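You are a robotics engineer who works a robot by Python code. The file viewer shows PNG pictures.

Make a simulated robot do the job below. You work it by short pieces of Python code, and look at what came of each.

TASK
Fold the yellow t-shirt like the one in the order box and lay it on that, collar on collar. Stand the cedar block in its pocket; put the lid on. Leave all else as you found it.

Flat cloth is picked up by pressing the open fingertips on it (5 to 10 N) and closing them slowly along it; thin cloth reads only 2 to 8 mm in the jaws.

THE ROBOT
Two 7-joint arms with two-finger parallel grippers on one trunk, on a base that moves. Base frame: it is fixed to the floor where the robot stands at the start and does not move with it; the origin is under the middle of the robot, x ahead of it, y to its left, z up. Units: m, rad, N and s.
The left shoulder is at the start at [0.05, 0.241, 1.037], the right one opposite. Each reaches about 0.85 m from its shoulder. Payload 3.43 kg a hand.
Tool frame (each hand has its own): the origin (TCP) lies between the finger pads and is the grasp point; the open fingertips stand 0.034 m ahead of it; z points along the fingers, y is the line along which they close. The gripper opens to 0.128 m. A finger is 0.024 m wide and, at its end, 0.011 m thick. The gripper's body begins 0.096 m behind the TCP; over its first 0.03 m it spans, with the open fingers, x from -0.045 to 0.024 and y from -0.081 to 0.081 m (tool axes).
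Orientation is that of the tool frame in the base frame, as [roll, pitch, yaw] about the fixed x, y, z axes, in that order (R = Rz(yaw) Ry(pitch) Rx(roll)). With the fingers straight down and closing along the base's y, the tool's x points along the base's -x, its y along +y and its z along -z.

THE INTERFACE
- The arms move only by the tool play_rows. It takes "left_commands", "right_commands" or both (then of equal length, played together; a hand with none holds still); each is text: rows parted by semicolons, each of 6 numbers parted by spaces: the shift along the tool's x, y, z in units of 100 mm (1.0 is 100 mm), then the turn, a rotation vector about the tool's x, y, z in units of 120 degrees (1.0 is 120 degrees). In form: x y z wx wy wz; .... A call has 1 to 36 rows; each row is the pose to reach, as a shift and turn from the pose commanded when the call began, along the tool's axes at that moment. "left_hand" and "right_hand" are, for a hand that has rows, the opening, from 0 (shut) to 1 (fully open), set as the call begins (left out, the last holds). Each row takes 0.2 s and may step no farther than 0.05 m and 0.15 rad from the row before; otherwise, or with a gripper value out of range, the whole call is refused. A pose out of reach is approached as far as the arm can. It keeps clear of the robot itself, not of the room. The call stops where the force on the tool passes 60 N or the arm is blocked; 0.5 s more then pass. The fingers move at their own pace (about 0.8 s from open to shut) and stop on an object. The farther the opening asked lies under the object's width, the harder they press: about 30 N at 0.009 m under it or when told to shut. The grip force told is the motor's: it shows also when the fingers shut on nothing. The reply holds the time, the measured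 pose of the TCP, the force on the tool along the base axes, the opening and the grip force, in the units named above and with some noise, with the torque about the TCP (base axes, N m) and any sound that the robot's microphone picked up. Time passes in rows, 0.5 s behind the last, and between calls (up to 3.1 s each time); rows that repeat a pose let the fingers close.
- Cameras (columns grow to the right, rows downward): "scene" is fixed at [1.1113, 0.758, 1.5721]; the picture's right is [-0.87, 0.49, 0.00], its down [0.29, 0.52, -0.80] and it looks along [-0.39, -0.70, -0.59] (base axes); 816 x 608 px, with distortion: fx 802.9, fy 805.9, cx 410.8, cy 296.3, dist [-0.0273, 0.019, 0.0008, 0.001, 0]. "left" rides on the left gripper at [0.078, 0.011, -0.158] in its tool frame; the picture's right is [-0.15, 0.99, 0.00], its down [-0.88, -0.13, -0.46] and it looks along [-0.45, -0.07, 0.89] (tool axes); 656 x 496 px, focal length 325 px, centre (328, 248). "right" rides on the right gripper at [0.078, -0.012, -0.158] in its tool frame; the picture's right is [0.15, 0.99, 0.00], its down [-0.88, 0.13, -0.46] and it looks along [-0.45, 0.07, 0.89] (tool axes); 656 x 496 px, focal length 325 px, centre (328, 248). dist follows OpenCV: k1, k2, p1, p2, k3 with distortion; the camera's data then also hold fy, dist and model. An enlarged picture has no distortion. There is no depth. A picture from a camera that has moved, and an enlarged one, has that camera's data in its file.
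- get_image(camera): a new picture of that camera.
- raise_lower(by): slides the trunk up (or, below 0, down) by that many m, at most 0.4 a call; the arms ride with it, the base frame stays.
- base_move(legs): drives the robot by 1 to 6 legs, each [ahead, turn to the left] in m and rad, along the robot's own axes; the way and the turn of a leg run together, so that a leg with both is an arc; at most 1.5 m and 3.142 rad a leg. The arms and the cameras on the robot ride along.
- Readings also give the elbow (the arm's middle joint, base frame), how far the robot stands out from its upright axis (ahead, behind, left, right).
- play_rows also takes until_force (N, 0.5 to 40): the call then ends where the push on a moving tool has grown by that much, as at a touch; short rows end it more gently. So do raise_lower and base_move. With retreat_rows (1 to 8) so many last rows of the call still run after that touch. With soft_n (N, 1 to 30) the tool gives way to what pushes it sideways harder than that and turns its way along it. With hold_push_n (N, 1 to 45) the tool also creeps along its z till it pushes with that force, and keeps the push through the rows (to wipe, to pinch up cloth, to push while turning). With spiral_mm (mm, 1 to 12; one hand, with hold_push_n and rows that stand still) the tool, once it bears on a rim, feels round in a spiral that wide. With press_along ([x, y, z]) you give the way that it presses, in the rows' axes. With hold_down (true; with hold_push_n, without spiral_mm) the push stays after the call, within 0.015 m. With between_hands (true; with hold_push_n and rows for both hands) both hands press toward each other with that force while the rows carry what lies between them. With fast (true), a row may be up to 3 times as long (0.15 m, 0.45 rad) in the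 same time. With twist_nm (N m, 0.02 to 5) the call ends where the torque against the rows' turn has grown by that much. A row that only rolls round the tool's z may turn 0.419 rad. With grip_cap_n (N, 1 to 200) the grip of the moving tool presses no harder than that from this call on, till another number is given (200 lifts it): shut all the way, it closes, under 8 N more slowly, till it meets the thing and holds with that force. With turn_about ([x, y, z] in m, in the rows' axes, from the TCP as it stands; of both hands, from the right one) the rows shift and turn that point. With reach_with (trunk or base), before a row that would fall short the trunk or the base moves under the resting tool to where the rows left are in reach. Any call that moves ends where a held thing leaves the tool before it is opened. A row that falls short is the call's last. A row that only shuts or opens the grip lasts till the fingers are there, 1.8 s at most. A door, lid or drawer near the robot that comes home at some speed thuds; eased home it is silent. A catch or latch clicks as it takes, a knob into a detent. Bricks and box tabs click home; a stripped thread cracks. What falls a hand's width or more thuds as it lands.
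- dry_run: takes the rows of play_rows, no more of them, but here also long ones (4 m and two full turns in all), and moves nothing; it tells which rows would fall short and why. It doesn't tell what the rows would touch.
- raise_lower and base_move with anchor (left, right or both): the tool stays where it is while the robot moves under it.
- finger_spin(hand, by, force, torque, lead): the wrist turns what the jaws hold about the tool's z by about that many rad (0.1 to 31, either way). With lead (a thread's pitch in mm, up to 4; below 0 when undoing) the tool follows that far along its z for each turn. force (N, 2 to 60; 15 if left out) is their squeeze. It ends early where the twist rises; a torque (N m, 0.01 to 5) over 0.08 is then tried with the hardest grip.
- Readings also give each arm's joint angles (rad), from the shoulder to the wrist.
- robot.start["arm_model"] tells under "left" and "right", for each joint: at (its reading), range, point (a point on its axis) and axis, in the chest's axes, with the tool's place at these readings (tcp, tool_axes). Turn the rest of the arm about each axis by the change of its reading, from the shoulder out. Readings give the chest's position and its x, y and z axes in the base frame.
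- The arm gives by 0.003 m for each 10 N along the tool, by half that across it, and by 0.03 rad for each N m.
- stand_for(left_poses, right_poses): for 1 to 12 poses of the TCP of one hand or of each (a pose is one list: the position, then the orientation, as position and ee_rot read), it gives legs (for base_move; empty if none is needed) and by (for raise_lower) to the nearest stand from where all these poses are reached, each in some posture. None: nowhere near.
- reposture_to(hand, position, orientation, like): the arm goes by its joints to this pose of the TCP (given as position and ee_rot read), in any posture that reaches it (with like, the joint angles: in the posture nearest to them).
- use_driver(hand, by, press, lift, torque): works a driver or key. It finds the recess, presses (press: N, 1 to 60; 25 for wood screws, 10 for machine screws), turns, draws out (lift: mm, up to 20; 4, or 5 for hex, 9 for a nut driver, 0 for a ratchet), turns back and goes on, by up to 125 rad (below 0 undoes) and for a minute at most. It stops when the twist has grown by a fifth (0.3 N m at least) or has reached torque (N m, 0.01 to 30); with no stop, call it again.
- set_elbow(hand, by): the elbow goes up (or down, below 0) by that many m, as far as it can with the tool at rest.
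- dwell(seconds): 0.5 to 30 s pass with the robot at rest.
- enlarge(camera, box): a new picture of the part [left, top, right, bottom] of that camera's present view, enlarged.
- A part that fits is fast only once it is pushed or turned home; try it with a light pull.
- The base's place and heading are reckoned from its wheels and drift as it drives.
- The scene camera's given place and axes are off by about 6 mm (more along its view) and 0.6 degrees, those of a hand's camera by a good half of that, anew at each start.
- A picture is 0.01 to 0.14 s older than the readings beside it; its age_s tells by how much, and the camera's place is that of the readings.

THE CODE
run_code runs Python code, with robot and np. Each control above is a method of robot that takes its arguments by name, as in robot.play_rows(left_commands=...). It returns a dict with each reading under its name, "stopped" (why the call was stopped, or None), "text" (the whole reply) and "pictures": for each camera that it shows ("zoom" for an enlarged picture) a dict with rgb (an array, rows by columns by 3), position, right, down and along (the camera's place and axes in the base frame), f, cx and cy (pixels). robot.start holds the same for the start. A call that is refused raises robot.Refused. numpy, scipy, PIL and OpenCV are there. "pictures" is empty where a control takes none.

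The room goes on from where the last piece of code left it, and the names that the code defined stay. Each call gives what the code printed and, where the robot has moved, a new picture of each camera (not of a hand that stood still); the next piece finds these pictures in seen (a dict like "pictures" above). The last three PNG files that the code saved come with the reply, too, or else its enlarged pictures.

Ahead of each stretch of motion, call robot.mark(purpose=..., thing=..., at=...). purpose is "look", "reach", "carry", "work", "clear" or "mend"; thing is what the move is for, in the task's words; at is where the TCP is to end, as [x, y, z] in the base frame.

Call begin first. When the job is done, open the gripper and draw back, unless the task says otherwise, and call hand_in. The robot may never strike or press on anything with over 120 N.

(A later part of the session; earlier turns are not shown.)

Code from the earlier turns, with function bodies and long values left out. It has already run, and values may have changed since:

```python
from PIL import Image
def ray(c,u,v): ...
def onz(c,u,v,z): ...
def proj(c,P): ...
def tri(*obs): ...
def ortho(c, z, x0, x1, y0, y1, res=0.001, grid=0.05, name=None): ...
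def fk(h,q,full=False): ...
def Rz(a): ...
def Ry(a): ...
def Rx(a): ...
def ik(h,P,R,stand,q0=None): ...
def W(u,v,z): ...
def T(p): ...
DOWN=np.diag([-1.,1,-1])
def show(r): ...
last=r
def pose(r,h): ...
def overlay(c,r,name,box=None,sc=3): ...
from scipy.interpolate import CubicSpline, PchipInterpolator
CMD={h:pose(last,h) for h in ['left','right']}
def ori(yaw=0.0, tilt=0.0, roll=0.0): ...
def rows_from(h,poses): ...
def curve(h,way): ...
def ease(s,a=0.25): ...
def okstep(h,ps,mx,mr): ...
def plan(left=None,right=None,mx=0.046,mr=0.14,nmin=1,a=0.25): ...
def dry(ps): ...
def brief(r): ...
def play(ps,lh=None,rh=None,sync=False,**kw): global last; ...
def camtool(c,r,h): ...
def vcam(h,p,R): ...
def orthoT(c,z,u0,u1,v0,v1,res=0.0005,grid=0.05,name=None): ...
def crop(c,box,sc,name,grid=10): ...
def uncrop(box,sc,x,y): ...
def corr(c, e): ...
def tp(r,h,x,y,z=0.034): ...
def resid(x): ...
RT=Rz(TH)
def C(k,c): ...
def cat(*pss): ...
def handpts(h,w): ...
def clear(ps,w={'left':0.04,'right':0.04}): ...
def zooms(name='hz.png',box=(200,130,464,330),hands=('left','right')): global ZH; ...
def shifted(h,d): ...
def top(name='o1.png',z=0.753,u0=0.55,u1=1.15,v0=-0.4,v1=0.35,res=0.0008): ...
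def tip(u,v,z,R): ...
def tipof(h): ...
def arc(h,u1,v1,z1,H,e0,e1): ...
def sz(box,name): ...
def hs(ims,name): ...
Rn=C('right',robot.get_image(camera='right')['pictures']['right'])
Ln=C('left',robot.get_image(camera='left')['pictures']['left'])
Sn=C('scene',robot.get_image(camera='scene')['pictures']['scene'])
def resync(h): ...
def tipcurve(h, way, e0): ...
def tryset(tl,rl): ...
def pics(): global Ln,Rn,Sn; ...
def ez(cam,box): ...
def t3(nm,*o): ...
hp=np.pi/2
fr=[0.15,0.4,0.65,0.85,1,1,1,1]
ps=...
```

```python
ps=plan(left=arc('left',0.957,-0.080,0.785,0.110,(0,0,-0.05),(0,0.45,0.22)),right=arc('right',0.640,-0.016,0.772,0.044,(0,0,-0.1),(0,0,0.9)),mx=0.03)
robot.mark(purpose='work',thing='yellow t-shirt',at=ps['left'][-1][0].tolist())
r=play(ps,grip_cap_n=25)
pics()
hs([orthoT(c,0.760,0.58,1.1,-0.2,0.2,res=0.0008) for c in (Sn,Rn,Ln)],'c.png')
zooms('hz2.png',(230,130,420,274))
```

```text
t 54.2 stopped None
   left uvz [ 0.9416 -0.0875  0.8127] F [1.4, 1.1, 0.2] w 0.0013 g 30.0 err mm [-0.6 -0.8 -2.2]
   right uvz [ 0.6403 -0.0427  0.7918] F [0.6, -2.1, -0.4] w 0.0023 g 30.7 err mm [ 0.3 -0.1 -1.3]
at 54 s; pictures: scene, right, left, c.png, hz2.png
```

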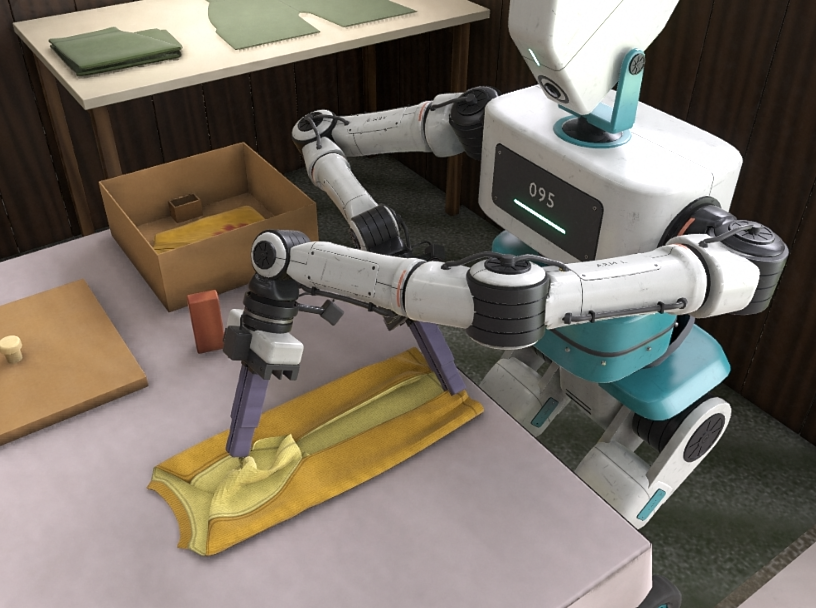

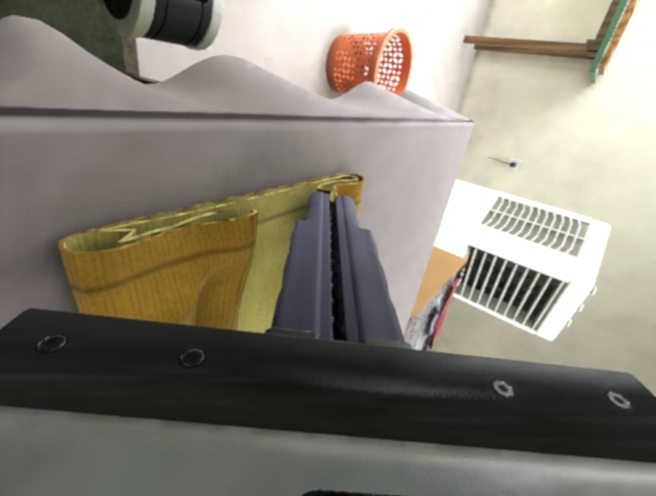

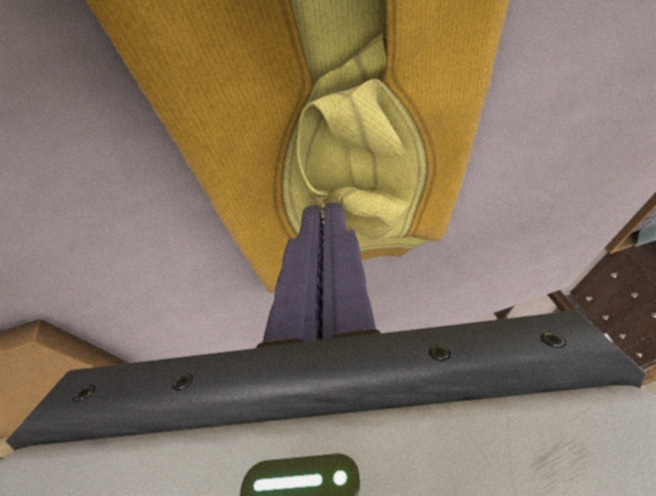

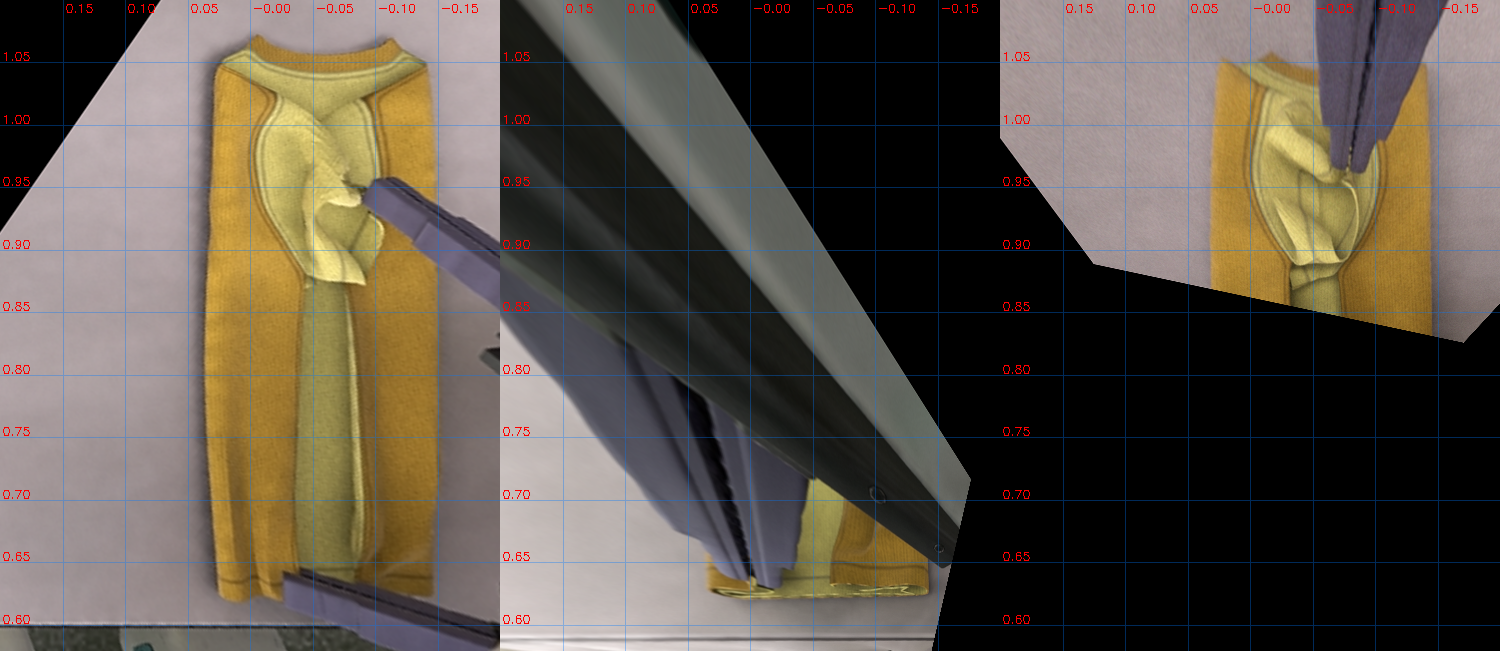

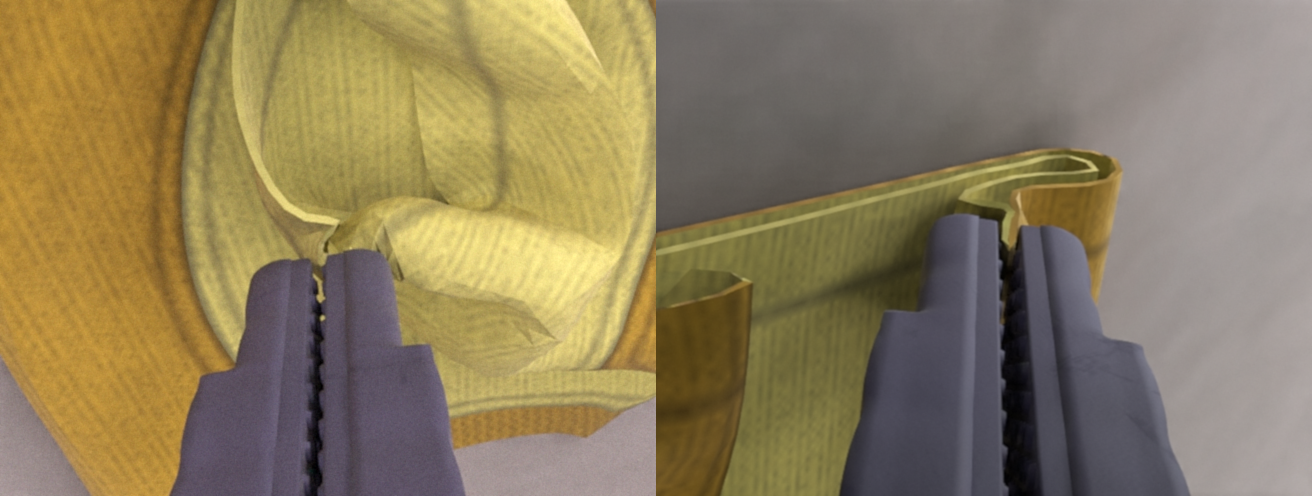

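```python
for h in CMD: CMD[h]=(np.array(last[h+'_position']),CMD[h][1])
pA=plan(left=tipcurve('left',[(0.957,-0.091,0.780,0,0.45,0.17)],(0,0.45,0.22)),right=tipcurve('right',[(0.640,-0.029,0.772,0,0,0.9)],(0,0,0.9)),nmin=3)
sv=dict(CMD); CMD.update({h:p[-1] for h,p in pA.items()})
wl=[(0.955,-0.098,0.797,0,0.42,0.08),(0.94,-0.055,0.815,0,0.36,0),(0.928,-0.005,0.80,0,0.32,-0.05),(0.926,-0.005,0.777,0,0.3,-0.08),(0.928,-0.045,0.773,0,0.32,-0.08),(0.932,-0.09,0.772,0,0.35,-0.1),(0.936,-0.135,0.773,0,0.38,-0.12),(0.92,-0.12,0.81,0,0.36,-0.2)]
wr=[(0.640,-0.048,0.786,0,0,0.85),(0.640,-0.09,0.82,0,0,0.6),(0.64,-0.14,0.84,0,0,0.35)]
pB=plan(left=tipcurve('left',wl,(0,0.45,0.17)),right=tipcurve('right',wr,(0,0,0.9)),mx=0.028,a=0.12)
pB=cat({h:[CMD[h]] for h in pB},pB)
CMD.update(sv); print(len(pB['left']))
print([round(float(((p+handpts('left',0.016)@R.T)[:,2]).min()),3) for p,R in pB['left']])
d=dry(cat(pA,pB))
```

```text
21
[0.772, 0.773, 0.778, 0.786, 0.797, 0.808, 0.81, 0.804, 0.793, 0.781, 0.772, 0.768, 0.768, 0.768, 0.767, 0.764, 0.763, 0.77, 0.786, 0.798, 0.802]
every row is in reach
at 54 s; pictures: scene
```

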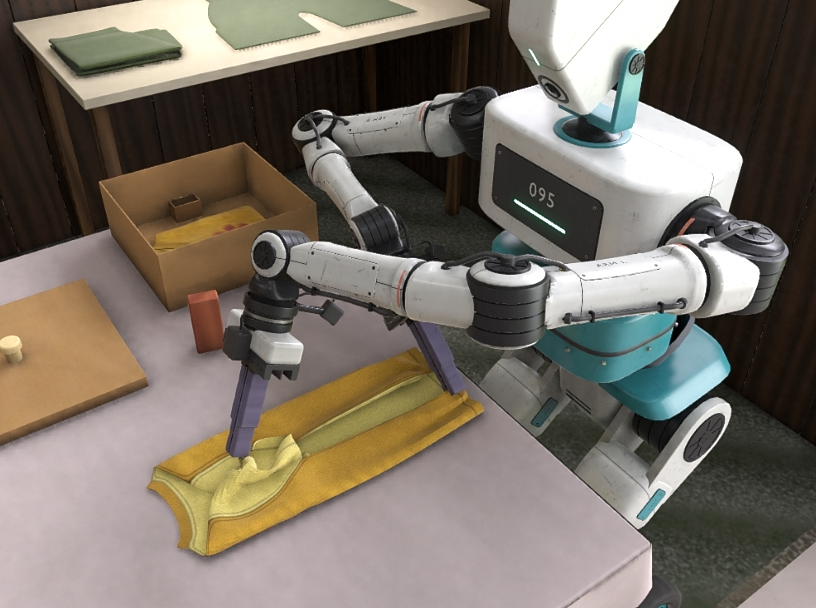

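```python
r=play(pA)
wl=[(0.955,-0.098,0.798,0,0.42,0.08),(0.942,-0.06,0.818,0,0.36,0),(0.928,-0.003,0.802,0,0.32,-0.05)]
pB=plan(left=tipcurve('left',wl,(0,0.45,0.17)),right=tipcurve('right',wr,(0,0,0.9)),mx=0.035,a=0.2)
pB=cat({h:[CMD[h]] for h in pB},pB)
robot.mark(purpose='clear',thing='yellow t-shirt',at=pB['left'][-1][0].tolist())
r=play(pB,lh=0.016/0.128,rh=0.016/0.128)
pics()
hs([orthoT(c,0.762,0.58,1.1,-0.2,0.2,res=0.0008) for c in (Sn,Rn,Ln)],'c.png')
B=C('scene',sz((170,410,330,530),'b.png'))
zooms('hz2.png',(200,50,464,250))
```

```text
t 55.0 stopped None
   left uvz [ 0.9416 -0.0958  0.8103] F [1.8, 1.5, 2.0] w 0.0013 g 30.3 err mm [-0.6  0.4  0.1]
   right uvz [ 0.6399 -0.0562  0.7932] F [0.0, -1.7, -0.7] w 0.0023 g 29.7 err mm [-0.1 -0.6  0.1]
t 57.8 stopped None
   left uvz [ 0.9176 -0.0015  0.8343] F [2.0, -0.5, -0.3] w 0.0163 g 0.0 err mm [ 0.3 -0.1  0.1]
   right uvz [ 0.6395 -0.1519  0.8719] F [0.5, -1.4, 0.0] w 0.0163 g 0.1 err mm [-0.5 -0.3 -0. ]
at 58 s; pictures: scene, right, left, c.png, b.png, hz2.png
```

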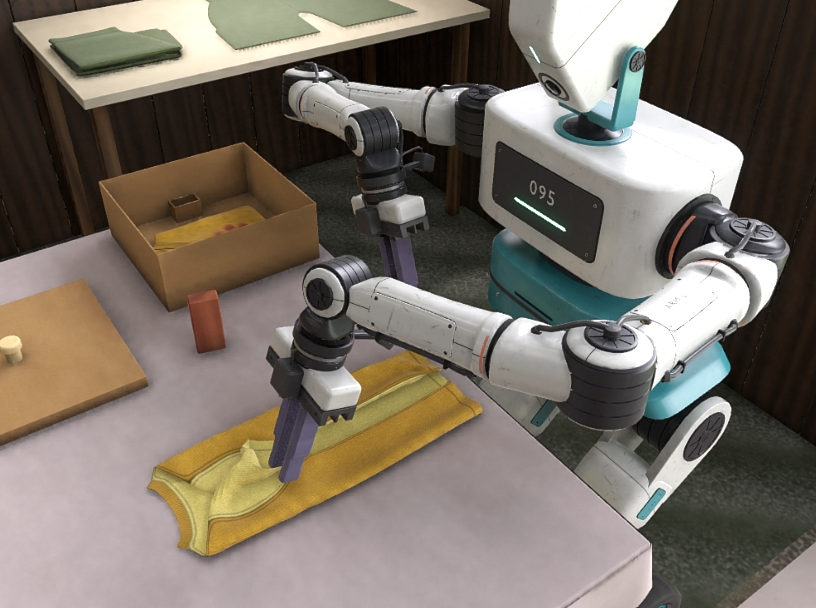

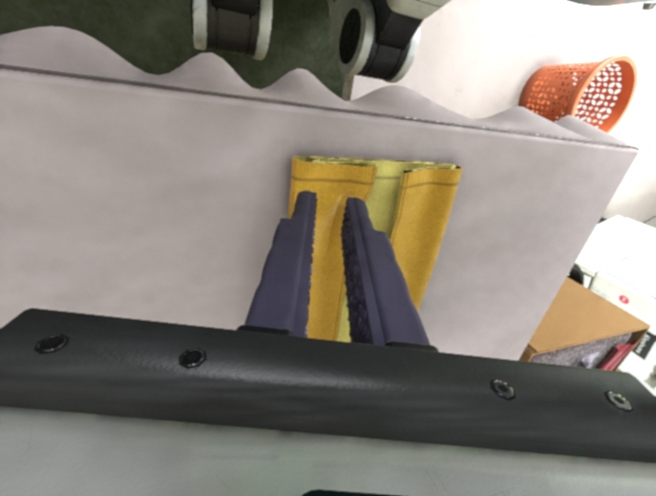

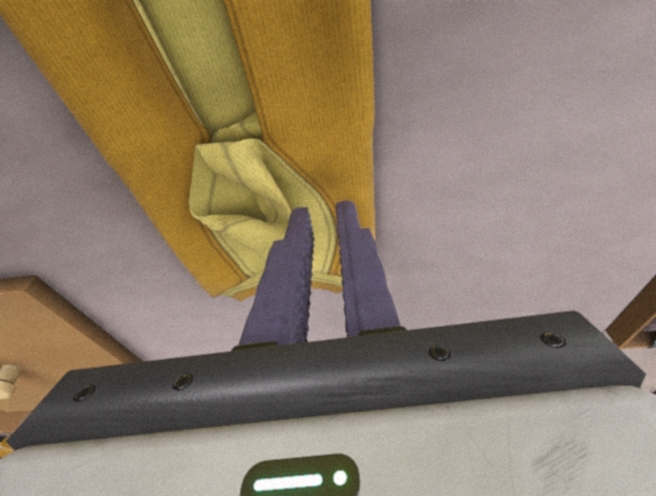

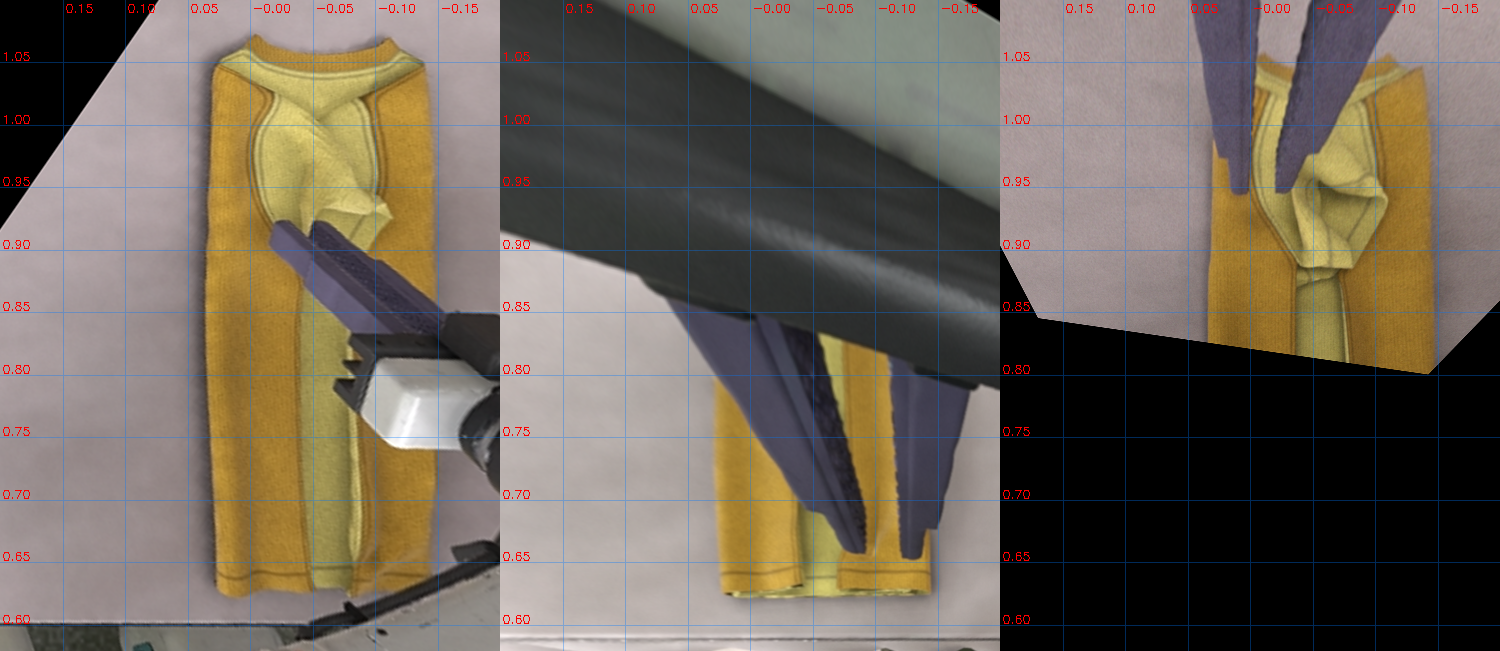

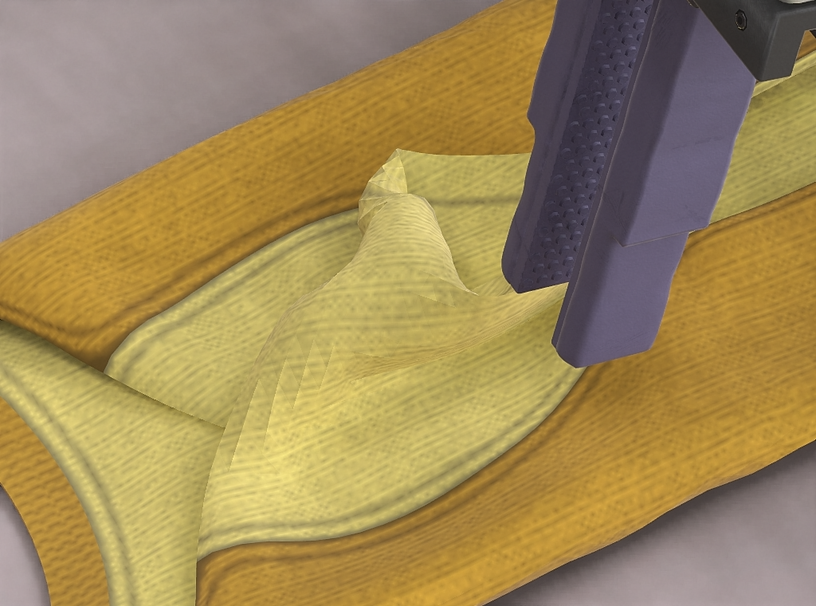

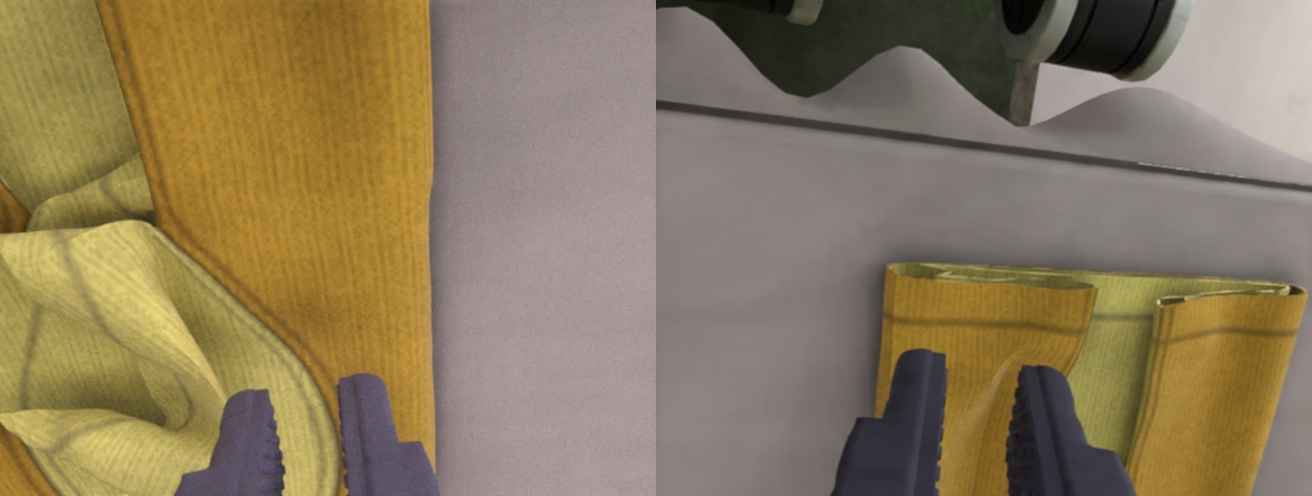

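```python
def ori2(hd=0.,tilt=0.,roll=0.,spin=0.):
    return RT@Rz(hd)@Ry(-tilt)@Rx(roll)@Rz(spin)@DOWN
def tc2(h,way,e0,kind='cubic'):
    A=np.array([np.r_[tipof(h),e0]]+[list(w) for w in way]); t=np.linspace(0,1,len(A))
    f=(CubicSpline(t,A,bc_type='natural') if kind=='cubic' else PchipInterpolator(t,A)) if len(A)>2 else (lambda s:A[0]*(1-s)+A[1]*s)
    def g(s):
        a=f(s); return tip(a[0],a[1],a[2],ori2(*a[3:]))
    return g
def chain(*steps):
    sv=dict(CMD); out=[]
    try:
        for st in steps:
            p=st(); out.append(p); CMD.update({h:q[-1] for h,q in p.items()})
    finally: CMD.update(sv)
    return out
def low(ps,w):
    for h in ps: print(h,[round(float(((p+handpts(h,w)@R.T)[:,2]).min()),3) for p,R in ps[h]])
LEAN=0.3
wl1=[(0.924,-0.006,0.778,0,0.3,-0.06,0),(0.924,-0.04,0.773,0,0.31,-0.08,0),(0.928,-0.08,0.773,0,0.34,-0.1,0),(0.932,-0.118,0.774,0,0.36,-0.12,0),(0.92,-0.115,0.805,0,0.34,-0.2,0.1)]
wr1=[(0.635,-0.15,0.83,0,0.1,0.33,-hp*0.5),(0.63,-0.135,0.81,0,0.15,0.32,-hp*0.95)]
wl2=[(0.85,-0.03,0.835,0,0.25,-0.27,hp*0.35),(0.73,0.015,0.83,0,0.2,-0.3,hp*0.75),(0.645,0.006,0.80,0,0.2,-LEAN,hp),(0.634,0.004,0.782,0,0.2,-LEAN,hp)]
wr2=[(0.634,-0.113,0.784,0,0.2,LEAN,-hp)]
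pa,pb=chain(lambda:plan(left=tc2('left',wl1,(0,0.32,-0.05,0),'p'),right=tc2('right',wr1,(0,0,0.35,0)),mx=0.028,a=0.12),
            lambda:plan(left=tc2('left',wl2,wl1[-1][3:]),right=tc2('right',wr2,wr1[-1][3:]),a=0.15))
ps=cat(pa,pb); print(len(pa['left']),len(ps['left'])); low(ps,0.03); d=dry(ps)
```

```text
13 36
left [0.792, 0.781, 0.773, 0.77, 0.768, 0.767, 0.767, 0.766, 0.767, 0.767, 0.775, 0.79, 0.796, 0.797, 0.8, 0.805, 0.811, 0.817, 0.823, 0.826, 0.828, 0.828, 0.826, 0.822, 0.818, 0.812, 0.806, 0.799, 0.793, 0.788, 0.784, 0.78, 0.777, 0.775, 0.774, 0.773]
right [0.831, 0.829, 0.828, 0.826, 0.824, 0.822, 0.819, 0.816, 0.813, 0.81, 0.806, 0.803, 0.802, 0.802, 0.801, 0.8, 0.799, 0.797, 0.796, 0.795, 0.793, 0.792, 0.791, 0.789, 0.788, 0.787, 0.785, 0.784, 0.783, 0.781, 0.78, 0.778, 0.777, 0.776, 0.776, 0.775]
left hand would fall short: row 30, 31, 32, 33, 34, 35, 36 (row 30: joint 4 at its end (1 is at the shoulder); short by 0.007 m and 0.017 rad; the last pose is in reach with the trunk moved by -0.1 m; with reach_with the robot looks for a place from which the rows are in reach)
right hand would fall short: row 4, 5, 6, 7, 8, 9, 10, 11, 12, 13, 14, 15, 16, 17, 18, 19, 20, 21, 22, 23, 24, 25, 26, 27, 28, 29, 30, 31, 32, 33, 34, 35, 36 (row 4: joint 4 at its end (1 is at the shoulder); short by 0.004 m and 0.14 rad; the last pose is in reach with the trunk moved by -0.15 m; with reach_with the robot looks for a place from which the rows are in reach)
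at 58 s; pictures: scene
```

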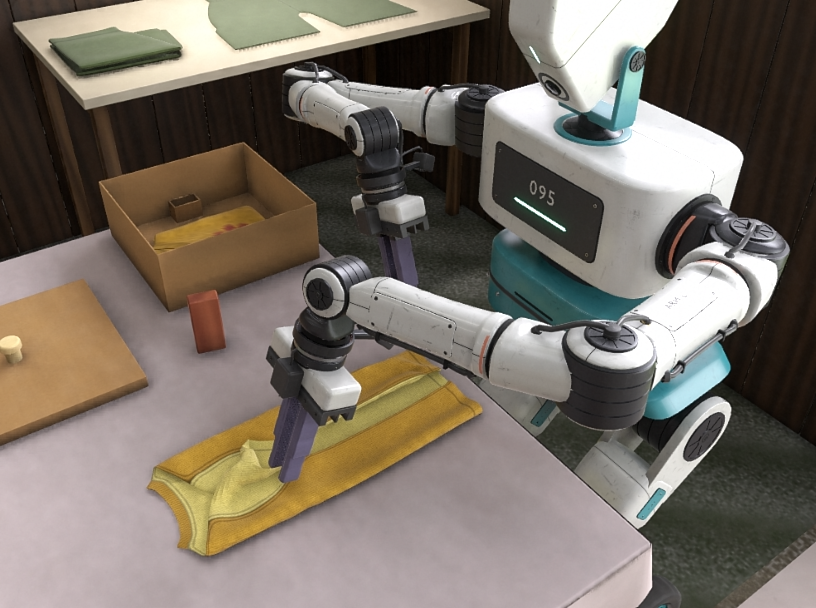

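```python
def track(h,poses,stand,q0=None):
    q=np.array(last[h+'_joint angles']) if q0 is None else q0; worst=0; Q=[]
    for p,R in poses:
        q,e=ik(h,p,R,stand,q); worst=max(worst,e); Q.append(q)
    return worst,np.array(Q)
bx,by,bh=last['robot x, y, heading']
for dz in (0.12,0.15,0.18):
    st=(bx,by,bh,1.0367+dz)
    for h,s,v in (('left',-1,0.004),('right',1,-0.113)):
        seq=[tip(0.634,v,0.757,ori2(0,0.2,s*LEAN,-s*hp)),tip(0.7,v,0.9,ori2(0,0.1,s*LEAN,-s*hp)),tip(0.84,v,0.96,ori2(0,0.1,s*LEAN,-s*hp)),tip(1.035,v,0.785,ori2(0,0.35,s*LEAN,-s*hp)),tip(1.07,v,0.78,ori2(0,0.5,s*LEAN,-s*hp))]
        q=np.array(last[h+'_joint angles']); es=[]
        for p,R in seq:
            q,e=ik(h,p,R,st,q); es.append((round(e,4),round(q[3],2)))
        print(dz,h,es)
```

```text
0.12 left [(np.float64(0.0001), np.float64(2.38)), (np.float64(0.0), np.float64(2.26)), (np.float64(0.0), np.float64(1.72)), (np.float64(0.0001), np.float64(0.9)), (np.float64(0.0), np.float64(0.86))]
0.12 right [(np.float64(0.0001), np.float64(2.48)), (np.float64(0.0), np.float64(2.35)), (np.float64(0.0), np.float64(1.79)), (np.float64(0.0), np.float64(0.99)), (np.float64(0.0), np.float64(0.95))]
0.15 left [(np.float64(0.0001), np.float64(2.32)), (np.float64(0.0), np.float64(2.26)), (np.float64(0.0), np.float64(1.73)), (np.float64(0.0001), np.float64(0.84)), (np.float64(0.0), np.float64(0.78))]
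0.15 right [(np.float64(0.0001), np.float64(2.41)), (np.float64(0.0), np.float64(2.34)), (np.float64(0.0), np.float64(1.8)), (np.float64(0.0001), np.float64(0.93)), (np.float64(0.0), np.float64(0.88))]
0.18 left [(np.float64(0.0001), np.float64(2.24)), (np.float64(0.0), np.float64(2.24)), (np.float64(0.0), np.float64(1.74)), (np.float64(0.0001), np.float64(0.74)), (np.float64(0.0), np.float64(0.66))]
0.18 right [(np.float64(0.0001), np.float64(2.33)), (np.float64(0.0), np.float64(2.33)), (np.float64(0.0), np.float64(1.81)), (np.float64(0.0001), np.float64(0.85)), (np.float64(0.0), np.float64(0.78))]
at 58 s; pictures: none, as the robot has not moved
```

```python
wl1=[(0.924,-0.006,0.778,0,0.3,-0.06,0),(0.924,-0.04,0.773,0,0.31,-0.08,0),(0.928,-0.08,0.773,0,0.34,-0.1,0),(0.932,-0.118,0.774,0,0.36,-0.12,0),(0.915,-0.11,0.81,0,0.34,-0.2,0.1),(0.86,-0.04,0.845,0,0.26,-0.26,0.4)]
pa=plan(left=tc2('left',wl1,(0,0.32,-0.05,0),'p'),mx=0.035,a=0.12); low(pa,0.016); d=dry(pa)
robot.mark(purpose='work',thing='yellow t-shirt',at=pa['left'][-1][0].tolist())
r=play(pa)
robot.mark(purpose='reach',thing='yellow t-shirt',at=W(0.63,0.01,0.81).tolist())
last=robot.raise_lower(by=0.16,anchor='both'); brief(last); print(last['chest position'],last['trunk travel left (down, up)'],last['robot x, y, heading'])
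for h in CMD: resync(h)
pics()
hs([orthoT(c,0.762,0.58,1.1,-0.2,0.2,res=0.0008) for c in (Sn,Rn,Ln)],'c.png')
B=C('scene',sz((170,410,330,530),'b.png'))
```

```text
left [0.795, 0.788, 0.78, 0.774, 0.771, 0.769, 0.768, 0.768, 0.767, 0.767, 0.767, 0.767, 0.768, 0.775, 0.79, 0.804, 0.815, 0.827, 0.835, 0.837]
every row is in reach
t 62.3 stopped None
   left uvz [ 0.8516 -0.0311  0.8773] F [-0.1, 3.1, 1.4] w 0.0163 g 0.0 err mm [0.1 0.2 0.5]
   right uvz [ 0.6396 -0.1519  0.8721] F [-0.4, -1.5, -1.4] w 0.0163 g 0.0 err mm [-0.4 -0.3  0.2]
t 65.3 stopped None
   left uvz [ 0.8518 -0.0307  0.8767] F [0.0, 1.8, 1.6] w 0.0163 g 0.2 err mm [ 0.2  0.6 -0.1]
   right uvz [ 0.6397 -0.152   0.8717] F [0.7, -1.8, -0.8] w 0.0163 g 0.1 err mm [-0.3 -0.3 -0.2]
[0.3619, 0.0201, 1.1943] [-0.368, 0.033] [0.3617, 0.0213, 0.113]
at 65 s; pictures: scene, left, c.png, b.png
```

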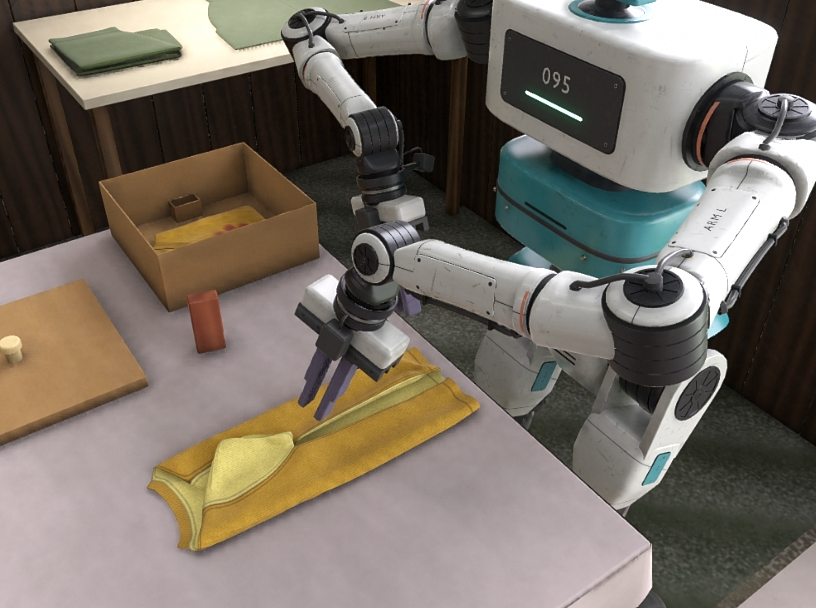

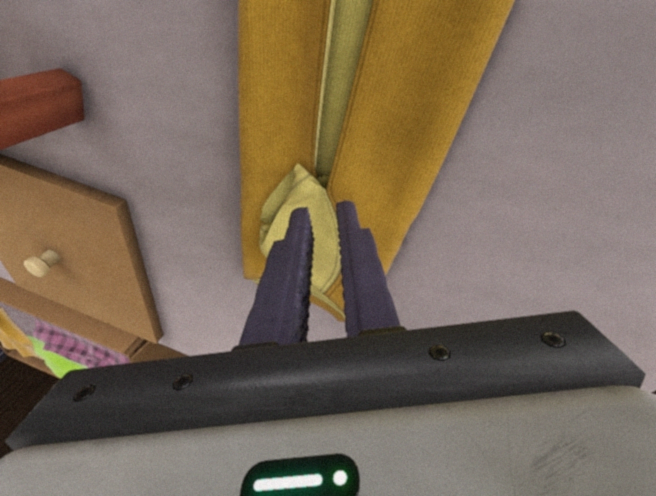

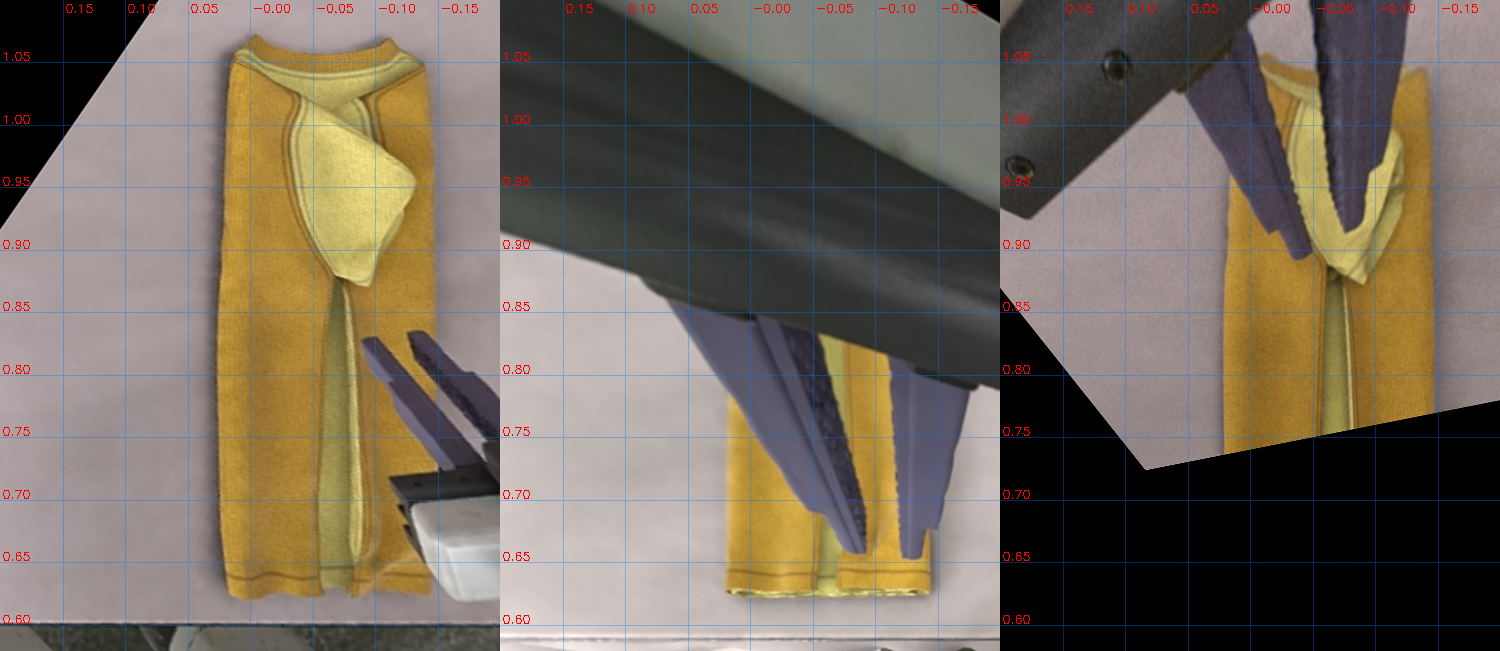

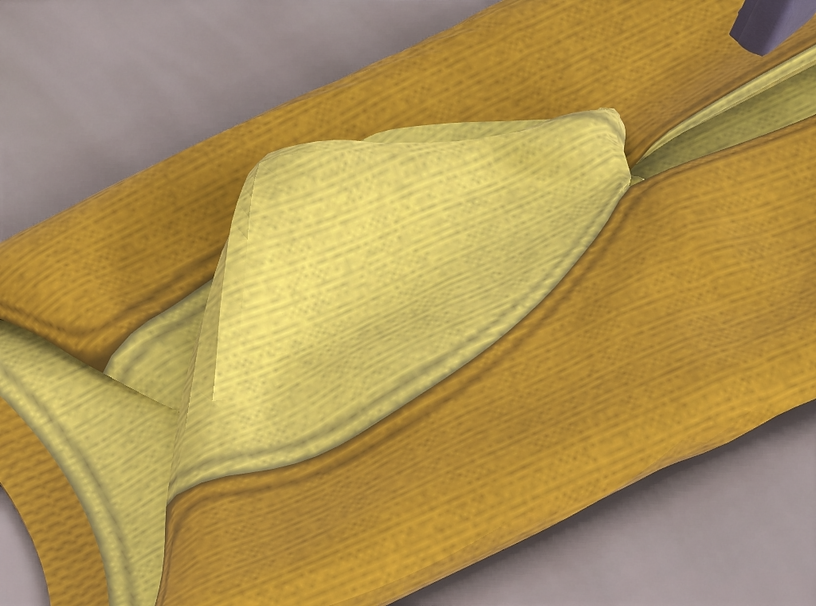

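```python
Lb=ez('left',(220,140,400,276)); Image.fromarray(Lb['rgb']).save('a.png')
t3('low corner',(B,615,110),(Ln,299,163)); t3('pit',(B,632,182),(Ln,327,190))
for z in (0.77,0.78,0.79,0.80):
    p=onz(B,258,158,z); print(z,T(p),proj(Lb,p))
```

```text
low corner [ 0.872  -0.0892  0.7642] [0.001, 0.001]
pit [ 0.8837 -0.0583  0.7711] [0.0003, 0.0003]
0.77 [ 0.9612 -0.1237  0.77  ] [[127.1265 340.3081]]
0.78 [ 0.9641 -0.1143  0.78  ] [[140.2571 379.4586]]
0.79 [ 0.967 -0.105  0.79 ] [[153.9273 420.2176]]
0.8 [ 0.9699 -0.0956  0.8   ] [[168.1708 462.6864]]
at 65 s; pictures: a.png
```

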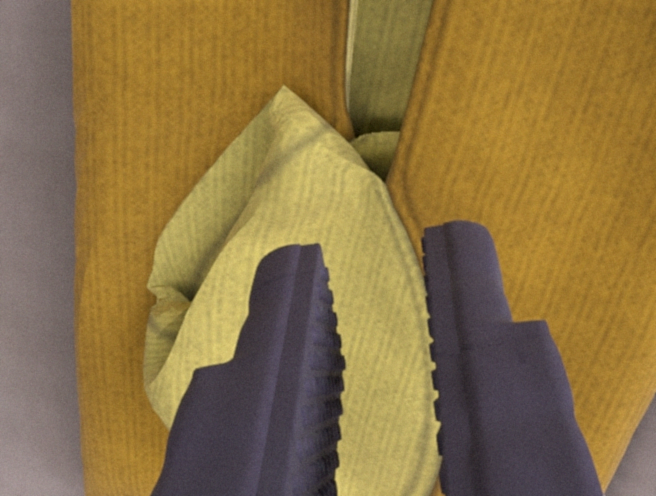

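```python
e0=(0,0.26,-0.26,0.4)
wl=[(0.925,-0.045,0.81,0,0.22,-0.08,0.15),(0.955,-0.047,0.782,0,0.18,0,0),(0.956,-0.046,0.7685,0,0.18,0,0),(0.956,-0.032,0.7672,0,0.18,0,0),(0.956,-0.018,0.7672,0,0.18,0,0),(0.954,-0.017,0.785,0,0.18,-0.03,0.05),(0.90,-0.01,0.825,0,0.2,-0.15,0.4)]
wr=[(0.632,-0.135,0.815,0,0.12,0.32,-hp*0.6),(0.630,-0.113,0.79,0,0.2,LEAN,-hp)]
ps=plan(left=tc2('left',wl,e0,'p'),right=tc2('right',wr,(0,0,0.35,0)),mx=0.04,a=0.12); low(ps,0.016); d=dry(ps)
if 'every row' in d['text']:
    robot.mark(purpose='mend',thing='yellow t-shirt',at=ps['left'][-1][0].tolist())
    r=play(ps,rh=0.032/0.128)
    pics()
    hs([orthoT(c,0.762,0.58,1.1,-0.2,0.2,res=0.0008) for c in (Sn,Rn,Ln)],'c.png')
    B=C('scene',sz((170,410,330,530),'b.png'))
```

```text
left [0.835, 0.828, 0.817, 0.806, 0.796, 0.786, 0.779, 0.772, 0.768, 0.766, 0.765, 0.765, 0.765, 0.765, 0.765, 0.767, 0.774, 0.783, 0.794, 0.807, 0.816, 0.819]
right [0.833, 0.831, 0.829, 0.826, 0.823, 0.821, 0.818, 0.815, 0.813, 0.81, 0.807, 0.805, 0.802, 0.8, 0.797, 0.795, 0.792, 0.79, 0.787, 0.785, 0.783, 0.783]
every row is in reach
t 70.1 stopped None
   left uvz [ 0.8933 -0.0053  0.8585] F [1.5, 0.8, 0.1] w 0.0163 g 0.1 err mm [-0.  -0.4  0.6]
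   right uvz [ 0.6236 -0.1234  0.8219] F [-1.4, -1.0, 2.5] w 0.0323 g 0.1 err mm [ 0.1 -0.4  0.1]
at 70 s; pictures: scene, right, left, c.png, b.png
```

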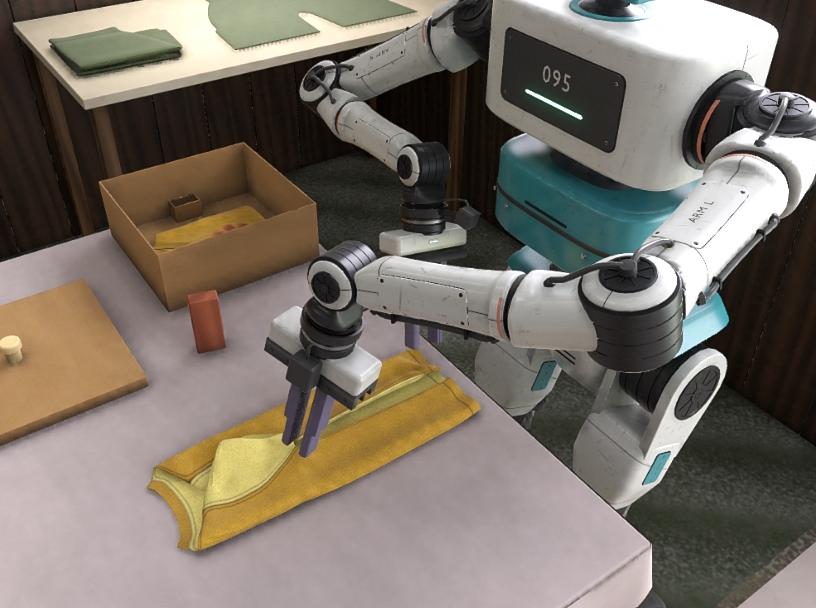

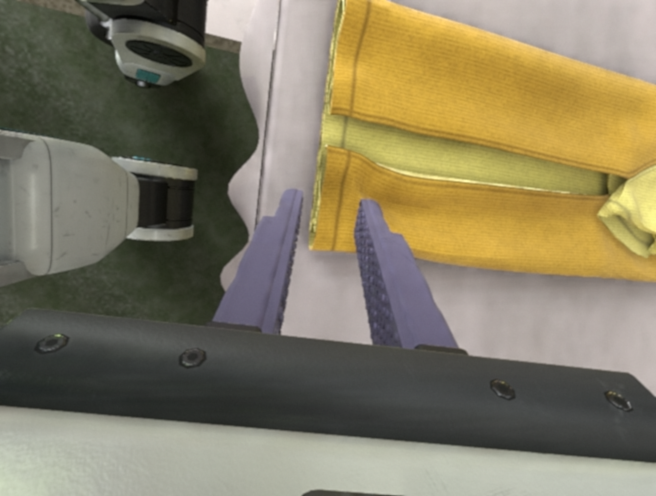

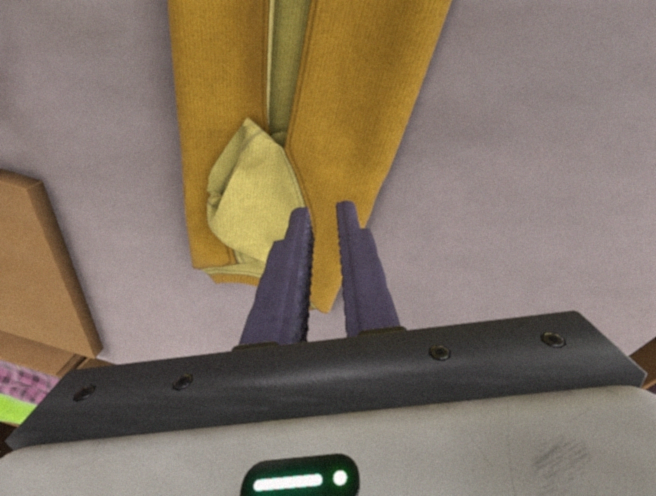

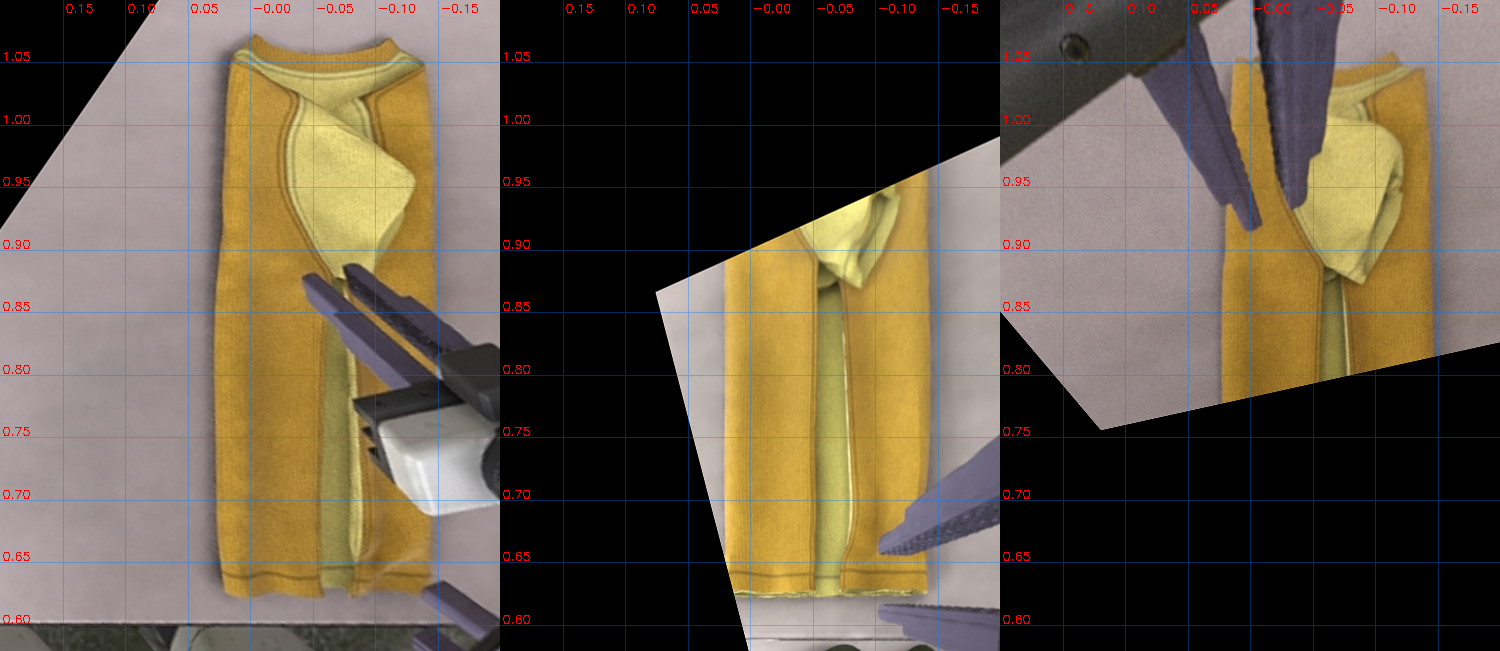

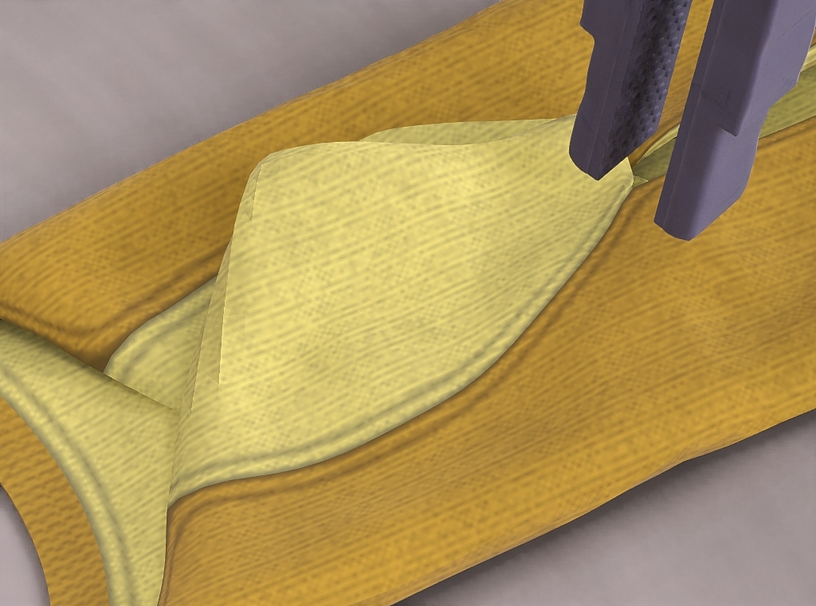

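```python
TL=0.25
wl=[(0.78,0.005,0.835,0,0.22,-0.26,hp*0.65),(0.665,0.002,0.81,0,TL,-LEAN,hp*0.97),(0.6365,-0.002,0.785,0,TL,-LEAN,hp),(0.6345,-0.002,0.767,0,TL,-LEAN,hp)]
wr=[(0.633,-0.116,0.785,0,TL,LEAN,-hp),(0.6345,-0.117,0.768,0,TL,LEAN,-hp)]
ps=plan(left=tc2('left',wl,(0,0.2,-0.15,0.4),'p'),right=tc2('right',wr,(0,0.2,LEAN,-hp),'p'),a=0.15); low(ps,0.028); d=dry(ps)
if 'every row' in d['text']:
    robot.mark(purpose='reach',thing='yellow t-shirt',at=ps['left'][-1][0].tolist())
    r=play(ps,lh=0.028/0.128,rh=0.028/0.128)
    zooms('hz1.png',(250,140,410,261))
```

```text
left [0.819, 0.821, 0.824, 0.826, 0.826, 0.826, 0.825, 0.82, 0.813, 0.806, 0.8, 0.795, 0.789, 0.784, 0.779, 0.774, 0.77, 0.766, 0.762, 0.759, 0.758, 0.757]
right [0.782, 0.781, 0.781, 0.781, 0.78, 0.779, 0.779, 0.778, 0.777, 0.776, 0.775, 0.774, 0.773, 0.772, 0.77, 0.768, 0.766, 0.764, 0.762, 0.76, 0.759, 0.758]
every row is in reach
t 74.5 stopped None
   left uvz [0.626  0.008  0.7996] F [1.1, 1.2, 1.6] w 0.0283 g 0.0 err mm [-0.4 -0.1  1.1]
   right uvz [ 0.6263 -0.1266  0.8003] F [-0.9, -2.5, 2.3] w 0.0283 g 0.1 err mm [-0.2  0.4  0.8]
at 75 s; pictures: scene, right, left, hz1.png
```

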